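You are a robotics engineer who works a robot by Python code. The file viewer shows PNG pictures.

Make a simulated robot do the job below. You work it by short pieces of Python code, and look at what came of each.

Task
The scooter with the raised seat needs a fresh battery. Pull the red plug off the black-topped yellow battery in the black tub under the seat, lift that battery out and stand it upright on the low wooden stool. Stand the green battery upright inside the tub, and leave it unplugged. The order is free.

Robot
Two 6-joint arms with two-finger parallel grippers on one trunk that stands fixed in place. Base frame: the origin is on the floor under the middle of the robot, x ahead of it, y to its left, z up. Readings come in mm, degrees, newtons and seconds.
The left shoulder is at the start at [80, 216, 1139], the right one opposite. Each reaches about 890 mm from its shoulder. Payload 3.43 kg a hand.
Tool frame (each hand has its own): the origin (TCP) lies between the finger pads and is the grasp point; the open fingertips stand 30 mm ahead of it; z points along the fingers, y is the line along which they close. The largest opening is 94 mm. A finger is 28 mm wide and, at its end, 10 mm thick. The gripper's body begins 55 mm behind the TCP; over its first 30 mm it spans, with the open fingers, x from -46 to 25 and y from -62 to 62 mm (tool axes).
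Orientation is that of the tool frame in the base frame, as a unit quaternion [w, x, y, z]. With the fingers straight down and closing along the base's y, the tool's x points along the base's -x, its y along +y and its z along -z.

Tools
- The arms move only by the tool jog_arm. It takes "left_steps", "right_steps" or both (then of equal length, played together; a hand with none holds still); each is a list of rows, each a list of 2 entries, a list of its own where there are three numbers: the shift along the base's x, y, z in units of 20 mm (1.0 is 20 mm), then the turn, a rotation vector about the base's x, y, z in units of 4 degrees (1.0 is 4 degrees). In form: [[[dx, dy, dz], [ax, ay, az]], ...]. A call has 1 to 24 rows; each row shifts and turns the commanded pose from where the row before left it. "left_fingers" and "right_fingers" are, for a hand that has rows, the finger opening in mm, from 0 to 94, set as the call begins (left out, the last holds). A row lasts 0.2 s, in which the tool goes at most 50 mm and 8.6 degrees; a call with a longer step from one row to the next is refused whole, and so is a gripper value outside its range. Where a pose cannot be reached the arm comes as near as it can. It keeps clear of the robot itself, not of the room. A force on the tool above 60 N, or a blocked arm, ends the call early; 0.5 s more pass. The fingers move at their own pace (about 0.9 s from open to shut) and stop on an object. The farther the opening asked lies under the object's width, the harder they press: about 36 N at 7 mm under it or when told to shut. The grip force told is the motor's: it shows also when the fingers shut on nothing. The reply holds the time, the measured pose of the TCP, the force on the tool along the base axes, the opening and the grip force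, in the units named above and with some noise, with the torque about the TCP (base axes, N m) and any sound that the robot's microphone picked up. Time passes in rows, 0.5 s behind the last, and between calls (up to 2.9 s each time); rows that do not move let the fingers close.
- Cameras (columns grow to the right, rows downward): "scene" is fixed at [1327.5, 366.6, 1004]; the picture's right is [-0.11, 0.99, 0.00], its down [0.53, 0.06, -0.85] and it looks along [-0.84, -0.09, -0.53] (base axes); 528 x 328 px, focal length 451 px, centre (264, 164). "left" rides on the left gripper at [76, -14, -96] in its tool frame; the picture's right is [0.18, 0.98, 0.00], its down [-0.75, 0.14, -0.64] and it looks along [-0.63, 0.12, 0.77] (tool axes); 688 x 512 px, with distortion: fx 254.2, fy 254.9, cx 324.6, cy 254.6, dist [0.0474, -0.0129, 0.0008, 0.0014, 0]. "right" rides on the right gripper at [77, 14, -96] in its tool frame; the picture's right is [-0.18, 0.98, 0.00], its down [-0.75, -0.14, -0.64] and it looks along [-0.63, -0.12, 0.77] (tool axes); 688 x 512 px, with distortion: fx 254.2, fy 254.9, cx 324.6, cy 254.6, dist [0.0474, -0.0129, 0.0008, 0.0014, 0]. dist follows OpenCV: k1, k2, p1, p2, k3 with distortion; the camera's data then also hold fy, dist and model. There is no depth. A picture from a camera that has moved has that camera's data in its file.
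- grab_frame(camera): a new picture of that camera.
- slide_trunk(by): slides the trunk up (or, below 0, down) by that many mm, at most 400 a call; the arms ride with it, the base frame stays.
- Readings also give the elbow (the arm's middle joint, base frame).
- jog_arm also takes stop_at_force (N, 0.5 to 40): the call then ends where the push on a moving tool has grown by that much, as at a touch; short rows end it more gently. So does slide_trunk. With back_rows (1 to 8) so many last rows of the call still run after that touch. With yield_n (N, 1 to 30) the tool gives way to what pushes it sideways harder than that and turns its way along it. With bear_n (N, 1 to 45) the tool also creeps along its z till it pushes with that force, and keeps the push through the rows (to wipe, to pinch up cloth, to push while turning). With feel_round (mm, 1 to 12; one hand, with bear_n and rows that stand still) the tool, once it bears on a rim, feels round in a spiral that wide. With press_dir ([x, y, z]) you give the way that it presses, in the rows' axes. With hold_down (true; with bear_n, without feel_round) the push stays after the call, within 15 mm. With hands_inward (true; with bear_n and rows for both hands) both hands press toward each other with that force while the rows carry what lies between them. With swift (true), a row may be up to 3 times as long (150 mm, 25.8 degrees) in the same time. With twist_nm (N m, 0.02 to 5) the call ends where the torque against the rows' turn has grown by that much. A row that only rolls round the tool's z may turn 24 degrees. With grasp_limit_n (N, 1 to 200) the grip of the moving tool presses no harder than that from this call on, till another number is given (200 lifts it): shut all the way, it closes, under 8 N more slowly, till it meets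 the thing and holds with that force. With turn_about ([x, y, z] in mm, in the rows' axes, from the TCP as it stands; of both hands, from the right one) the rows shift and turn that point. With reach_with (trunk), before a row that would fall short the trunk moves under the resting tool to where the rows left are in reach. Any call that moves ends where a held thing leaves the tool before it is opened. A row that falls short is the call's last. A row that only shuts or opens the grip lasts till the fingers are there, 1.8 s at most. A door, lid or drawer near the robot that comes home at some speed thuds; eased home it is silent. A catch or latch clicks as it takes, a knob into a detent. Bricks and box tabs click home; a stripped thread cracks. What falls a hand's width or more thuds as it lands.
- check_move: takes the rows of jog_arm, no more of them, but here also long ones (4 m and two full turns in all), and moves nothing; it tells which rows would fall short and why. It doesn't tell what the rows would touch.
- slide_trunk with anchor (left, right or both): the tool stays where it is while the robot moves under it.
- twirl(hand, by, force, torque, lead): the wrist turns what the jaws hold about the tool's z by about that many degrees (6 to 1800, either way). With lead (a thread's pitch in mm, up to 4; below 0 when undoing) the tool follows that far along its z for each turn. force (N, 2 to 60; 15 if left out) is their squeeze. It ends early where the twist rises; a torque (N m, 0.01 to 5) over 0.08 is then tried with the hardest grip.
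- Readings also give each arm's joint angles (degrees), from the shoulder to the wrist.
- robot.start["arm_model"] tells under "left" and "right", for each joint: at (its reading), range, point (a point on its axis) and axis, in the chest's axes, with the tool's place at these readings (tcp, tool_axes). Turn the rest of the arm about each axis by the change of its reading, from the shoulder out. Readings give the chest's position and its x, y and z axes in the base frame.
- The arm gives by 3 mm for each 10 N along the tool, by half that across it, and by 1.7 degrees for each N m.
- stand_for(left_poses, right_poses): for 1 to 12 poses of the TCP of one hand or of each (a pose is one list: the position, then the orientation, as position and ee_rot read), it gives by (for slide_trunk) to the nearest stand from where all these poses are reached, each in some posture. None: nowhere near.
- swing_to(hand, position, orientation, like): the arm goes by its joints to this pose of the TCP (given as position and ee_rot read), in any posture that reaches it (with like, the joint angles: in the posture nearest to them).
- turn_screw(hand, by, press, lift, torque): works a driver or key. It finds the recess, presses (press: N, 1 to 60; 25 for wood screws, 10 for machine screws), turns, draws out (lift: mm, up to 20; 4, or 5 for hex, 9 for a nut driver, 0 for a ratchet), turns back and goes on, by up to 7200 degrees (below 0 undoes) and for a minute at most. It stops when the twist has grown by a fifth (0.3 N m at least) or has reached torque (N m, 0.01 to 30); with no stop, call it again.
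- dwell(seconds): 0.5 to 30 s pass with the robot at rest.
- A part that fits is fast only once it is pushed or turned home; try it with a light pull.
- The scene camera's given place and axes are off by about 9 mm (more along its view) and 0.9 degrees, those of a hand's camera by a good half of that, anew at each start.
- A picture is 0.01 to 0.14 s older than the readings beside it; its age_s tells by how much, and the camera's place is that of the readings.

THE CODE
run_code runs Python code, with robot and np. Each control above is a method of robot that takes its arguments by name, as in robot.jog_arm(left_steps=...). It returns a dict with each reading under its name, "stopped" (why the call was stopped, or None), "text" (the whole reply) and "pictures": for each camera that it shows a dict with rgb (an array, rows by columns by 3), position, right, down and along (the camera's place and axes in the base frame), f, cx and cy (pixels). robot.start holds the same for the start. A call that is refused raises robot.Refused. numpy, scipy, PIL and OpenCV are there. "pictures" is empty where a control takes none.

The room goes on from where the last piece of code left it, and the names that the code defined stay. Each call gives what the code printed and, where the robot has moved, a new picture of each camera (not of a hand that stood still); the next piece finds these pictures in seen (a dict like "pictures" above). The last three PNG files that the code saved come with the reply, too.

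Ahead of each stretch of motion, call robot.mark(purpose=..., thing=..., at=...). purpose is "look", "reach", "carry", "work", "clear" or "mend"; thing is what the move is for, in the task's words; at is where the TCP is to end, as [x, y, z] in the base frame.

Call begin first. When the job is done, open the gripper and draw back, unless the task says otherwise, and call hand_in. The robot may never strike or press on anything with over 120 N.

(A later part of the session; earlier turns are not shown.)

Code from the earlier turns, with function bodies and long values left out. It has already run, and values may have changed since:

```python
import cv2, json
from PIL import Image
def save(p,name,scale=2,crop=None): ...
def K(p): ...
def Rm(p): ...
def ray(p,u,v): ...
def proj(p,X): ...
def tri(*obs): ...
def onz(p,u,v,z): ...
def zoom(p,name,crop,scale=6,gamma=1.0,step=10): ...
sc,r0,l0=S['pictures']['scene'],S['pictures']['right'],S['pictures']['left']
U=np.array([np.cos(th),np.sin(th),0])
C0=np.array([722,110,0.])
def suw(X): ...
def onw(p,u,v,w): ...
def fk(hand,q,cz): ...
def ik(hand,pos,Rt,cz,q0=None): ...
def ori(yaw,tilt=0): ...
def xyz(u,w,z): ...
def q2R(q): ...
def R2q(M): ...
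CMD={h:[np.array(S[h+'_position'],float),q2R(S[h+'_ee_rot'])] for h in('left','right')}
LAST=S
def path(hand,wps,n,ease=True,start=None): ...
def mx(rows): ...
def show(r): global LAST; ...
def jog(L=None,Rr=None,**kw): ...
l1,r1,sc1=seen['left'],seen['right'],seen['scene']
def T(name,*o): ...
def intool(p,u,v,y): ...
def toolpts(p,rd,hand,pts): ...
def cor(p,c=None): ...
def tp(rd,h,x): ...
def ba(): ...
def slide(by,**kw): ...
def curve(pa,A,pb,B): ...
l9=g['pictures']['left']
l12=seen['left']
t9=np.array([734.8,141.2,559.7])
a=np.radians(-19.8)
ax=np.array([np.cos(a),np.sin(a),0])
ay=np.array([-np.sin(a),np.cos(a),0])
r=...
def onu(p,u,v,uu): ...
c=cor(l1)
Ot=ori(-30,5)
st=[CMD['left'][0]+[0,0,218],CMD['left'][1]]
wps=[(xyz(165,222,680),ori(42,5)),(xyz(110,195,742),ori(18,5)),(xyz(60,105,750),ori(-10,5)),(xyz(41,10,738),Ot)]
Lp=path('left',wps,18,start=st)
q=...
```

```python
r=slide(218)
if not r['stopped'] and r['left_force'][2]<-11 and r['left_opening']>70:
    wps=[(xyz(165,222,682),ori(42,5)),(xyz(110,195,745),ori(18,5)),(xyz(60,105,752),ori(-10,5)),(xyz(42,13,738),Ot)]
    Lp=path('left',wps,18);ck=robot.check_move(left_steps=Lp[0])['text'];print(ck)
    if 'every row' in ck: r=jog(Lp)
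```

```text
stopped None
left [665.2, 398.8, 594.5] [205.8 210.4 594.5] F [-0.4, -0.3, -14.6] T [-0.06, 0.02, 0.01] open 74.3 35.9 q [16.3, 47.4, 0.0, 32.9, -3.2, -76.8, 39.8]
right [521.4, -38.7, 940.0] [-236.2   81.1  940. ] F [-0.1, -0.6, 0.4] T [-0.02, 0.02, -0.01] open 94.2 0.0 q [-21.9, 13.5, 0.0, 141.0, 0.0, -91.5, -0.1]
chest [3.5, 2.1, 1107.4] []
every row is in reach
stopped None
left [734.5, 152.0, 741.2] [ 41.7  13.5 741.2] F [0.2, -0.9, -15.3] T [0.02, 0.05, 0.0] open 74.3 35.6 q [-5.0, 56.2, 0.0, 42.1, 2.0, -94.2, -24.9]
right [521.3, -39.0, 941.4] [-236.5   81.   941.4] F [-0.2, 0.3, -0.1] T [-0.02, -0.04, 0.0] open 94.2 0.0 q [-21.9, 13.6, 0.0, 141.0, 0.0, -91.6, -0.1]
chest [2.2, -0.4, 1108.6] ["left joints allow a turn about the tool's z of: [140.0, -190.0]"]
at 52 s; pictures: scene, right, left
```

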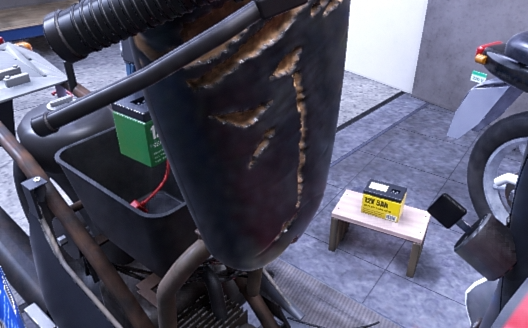

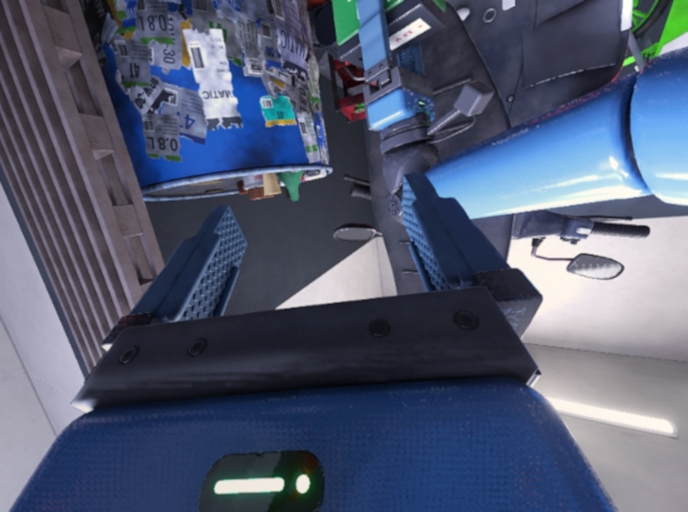

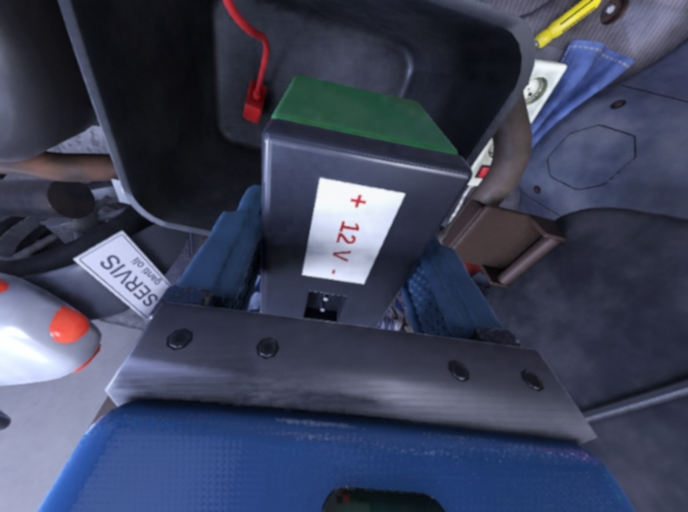

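```python
r=slide(-166)
if not r['stopped'] and r['left_force'][2]<-11:
    r=slide(-28,stop_at_force=10)
```

```text
stopped None
left [734.2, 153.1, 575.2] [ 42.4  14.4 575.2] F [0.7, -0.7, -16.2] T [0.04, 0.07, -0.01] open 74.3 35.5 q [-4.9, 56.3, 0.0, 42.2, 2.0, -94.4, -24.9]
right [520.8, -39.0, 775.7] [-236.8   81.4  775.7] F [0.3, 1.0, 0.9] T [0.0, -0.03, -0.03] open 94.2 0.0 q [-21.9, 13.8, 0.0, 141.0, 0.0, -91.8, -0.1]
chest [2.0, -0.4, 942.2] []
stopped the force on the tool changed by as much as was asked; the commanded pose is now the measured one
left [734.0, 152.0, 555.1] [ 41.4  13.9 555.1] F [1.3, 0.3, -13.1] T [-0.1, -0.12, 0.04] open 74.3 36.0 q [-4.9, 56.1, 0.0, 43.5, 2.2, -95.4, -24.9]
right [521.7, -38.9, 750.0] [-236.2   80.7  750. ] F [0.0, 0.2, -0.8] T [0.0, 0.03, -0.01] open 94.2 0.1 q [-21.9, 13.8, 0.0, 141.0, 0.0, -91.9, -0.1]
chest [3.2, 0.9, 916.2] ['stopped: the force on the tool changed by as much as was asked; the commanded pose is now the measured one']
at 57 s; pictures: scene, right, left
```

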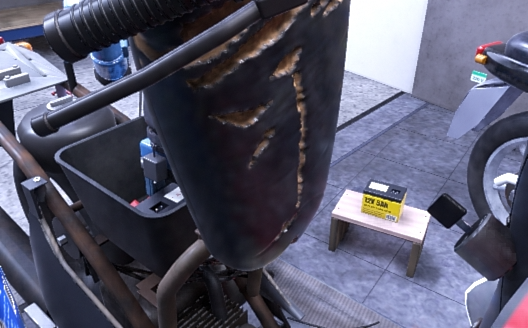

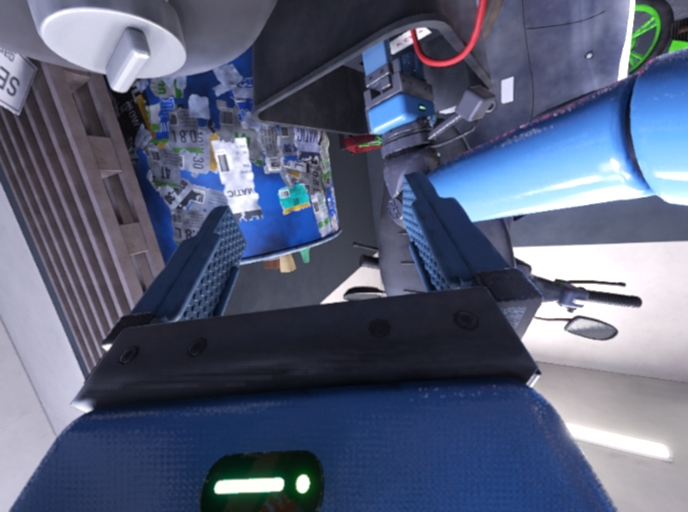

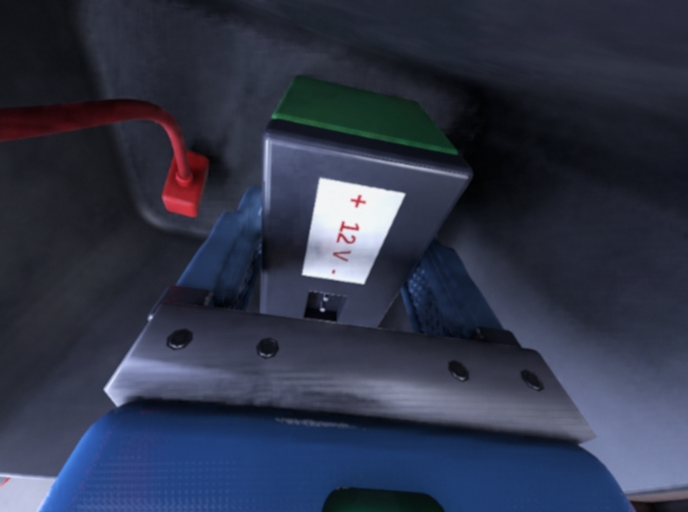

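```python
r=jog(path('left',[(CMD['left'][0]+[0,0,-2.5],None)],2,ease=False))
if r['left_force'][2]>-12.5:
    robot.mark(purpose='clear',thing='green battery',at=xyz(30,40,760).round().tolist())
    r=jog(path('left',[(CMD['left'][0],None)],1),left_fingers=94)
    if r['left_opening']>90: r=slide(205)
```

```text
stopped None
left [734.4, 152.0, 555.1] [ 41.6  13.6 555.1] F [-0.5, 0.7, -7.3] T [0.02, 0.12, -0.03] open 74.3 35.8 q [-4.9, 56.5, 0.0, 42.6, 2.2, -94.9, -25.0]
right [520.5, -39.8, 752.1] [-237.6   81.2  752.1] F [-0.1, 0.5, 0.1] T [-0.02, 0.01, 0.01] open 94.2 0.1 q [-21.9, 13.8, 0.0, 141.0, 0.0, -91.8, -0.1]
chest [0.1, -0.5, 917.5] ["left joints allow a turn about the tool's z of: [140.0, -190.0]"]
stopped None
left [732.7, 153.0, 557.6] [ 41.5  15.5 557.6] F [-0.7, -0.3, -0.6] T [0.01, -0.01, 0.03] open 93.4 0.1 q [-4.9, 56.1, 0.0, 43.5, 2.2, -95.5, -24.8]
right [520.6, -38.3, 751.3] [-236.3   82.   751.3] F [0.3, 0.1, -0.7] T [0.03, -0.01, -0.01] open 94.2 0.1 q [-21.9, 13.7, 0.0, 141.0, 0.0, -91.8, -0.1]
chest [0.6, -0.1, 916.8] ["left joints allow a turn about the tool's z of: [140.0, -190.0]"]
stopped None
left [733.6, 151.8, 762.0] [ 41.   14.1 762. ] F [0.1, -0.1, 0.8] T [0.0, 0.0, -0.01] open 93.4 0.0 q [-4.9, 56.3, 0.0, 43.5, 2.2, -95.6, -24.8]
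right [519.6, -40.2, 955.7] [-238.4   81.7  955.7] F [0.0, -0.8, -0.1] T [-0.04, -0.01, -0.01] open 94.2 0.0 q [-21.9, 13.9, 0.0, 141.1, 0.0, -92.1, -0.1]
chest [0.2, 0.2, 1120.2] []
at 63 s; pictures: scene, right, left
```

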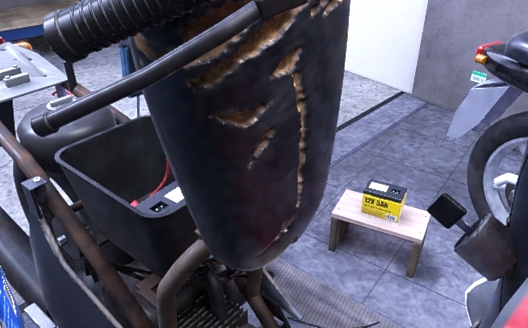

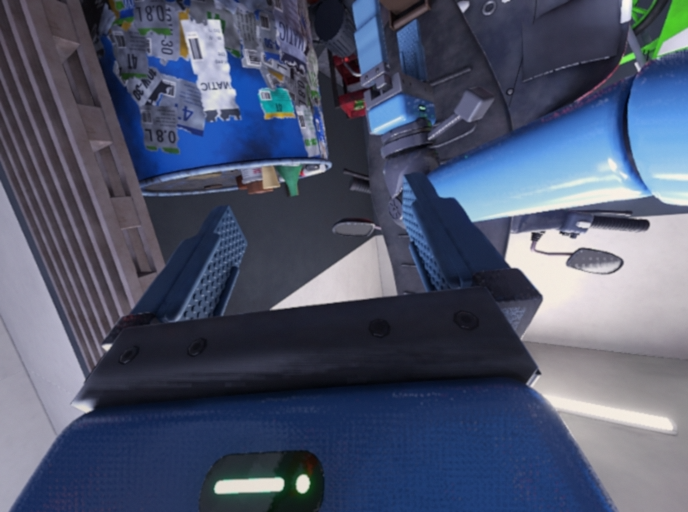

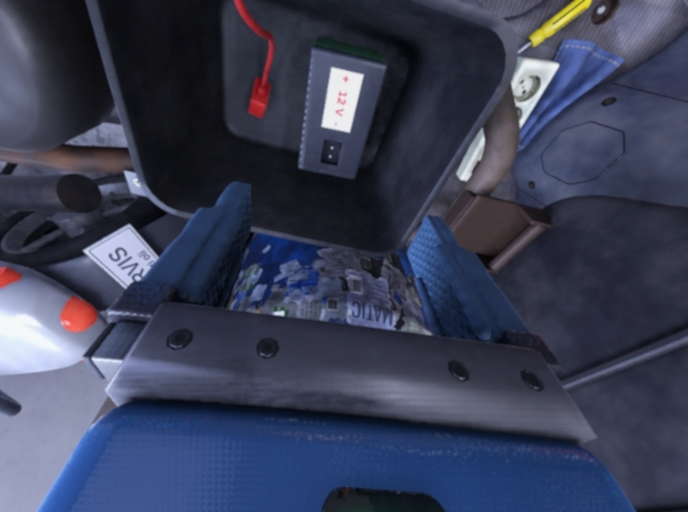

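```python
lf,sf=seen['left'],seen['scene'];lf['cam']='left';sf['cam']='scene'
zoom(lf,'a.png',(200,0,430,210),5,0.6,20)
zoom(sf,'b.png',(315,160,445,290),7,0.9)
Image.fromarray(cv2.resize(np.clip(np.abs(sf['rgb'].astype(int)-sc['rgb'].astype(int))*3,0,255).astype(np.uint8),None,fx=2,fy=2)).save('c.png')
c=cor(lf);P=np.array([onz(c,*uv,561) for uv in[(331,67.5),(363.5,73.5),(350,132.5),(321.5,127)]]);print([suw(p) for p in P],[round(np.linalg.norm(P[i]-P[(i+1)%4]),1) for i in range(4)])
```

```text
[array([ 25.4,  55.1, 561. ]), array([ 55.5,  58.4, 561. ]), array([ 60. ,   7.2, 561. ]), array([ 29.2,   4.5, 561. ])] [np.float64(30.3), np.float64(51.4), np.float64(30.9), np.float64(50.7)]
at 63 s; pictures: a.png, b.png, c.png
```

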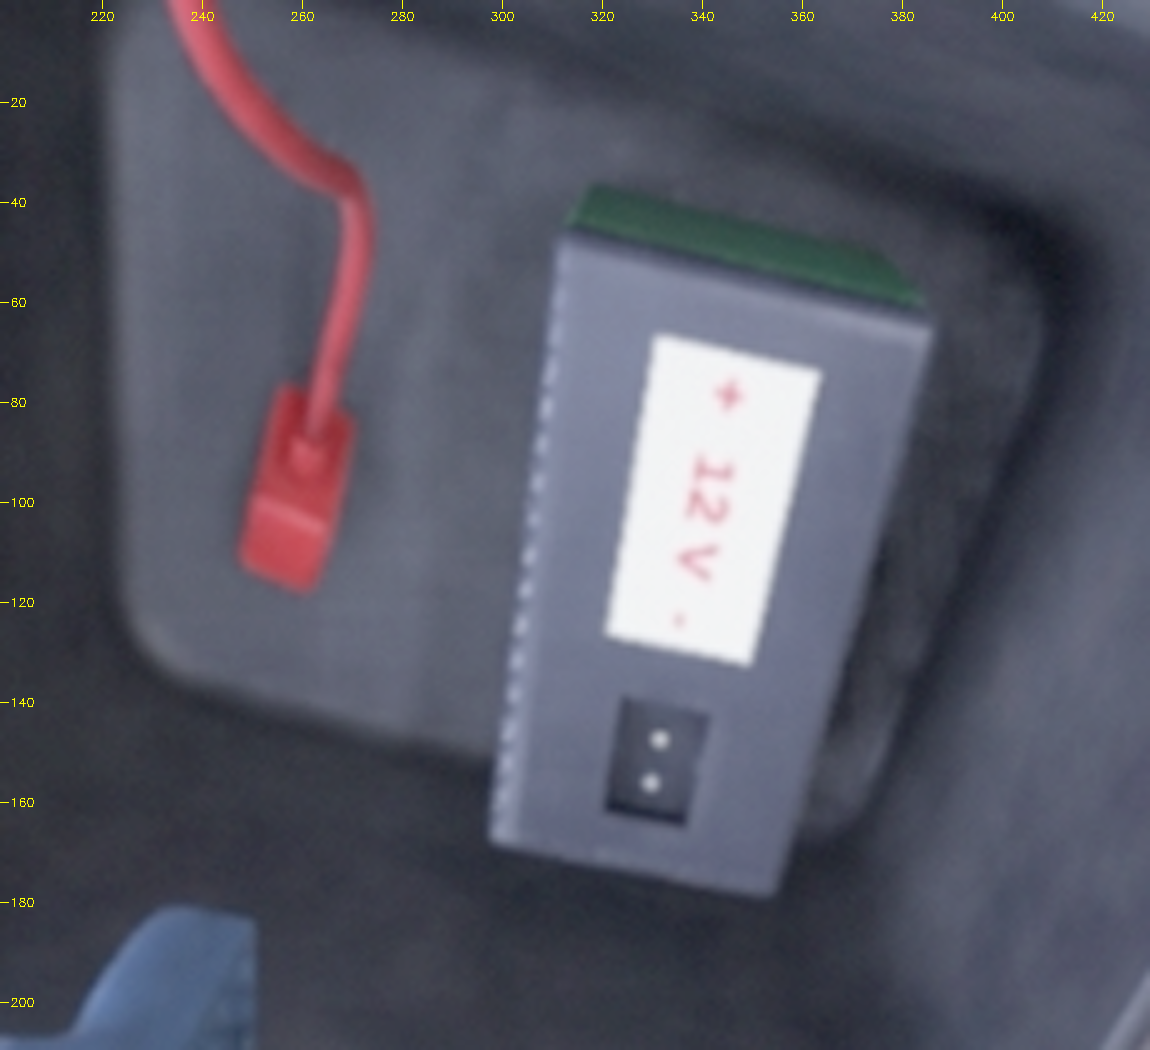

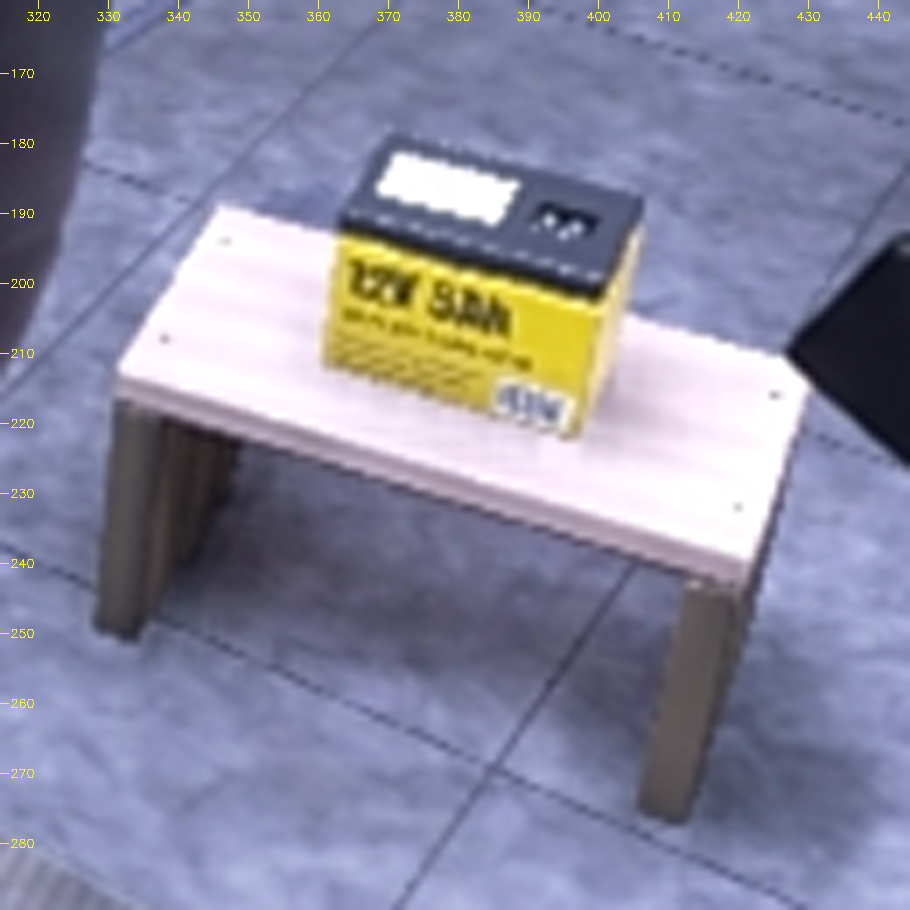

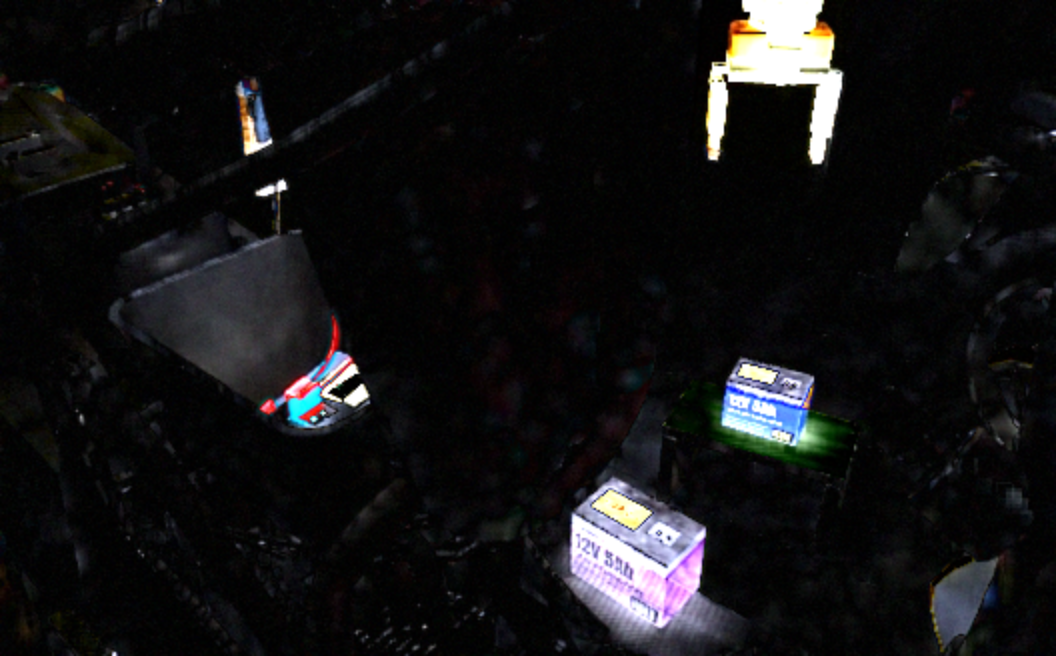

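Request:
hand_in()

```text
Handed in.
```

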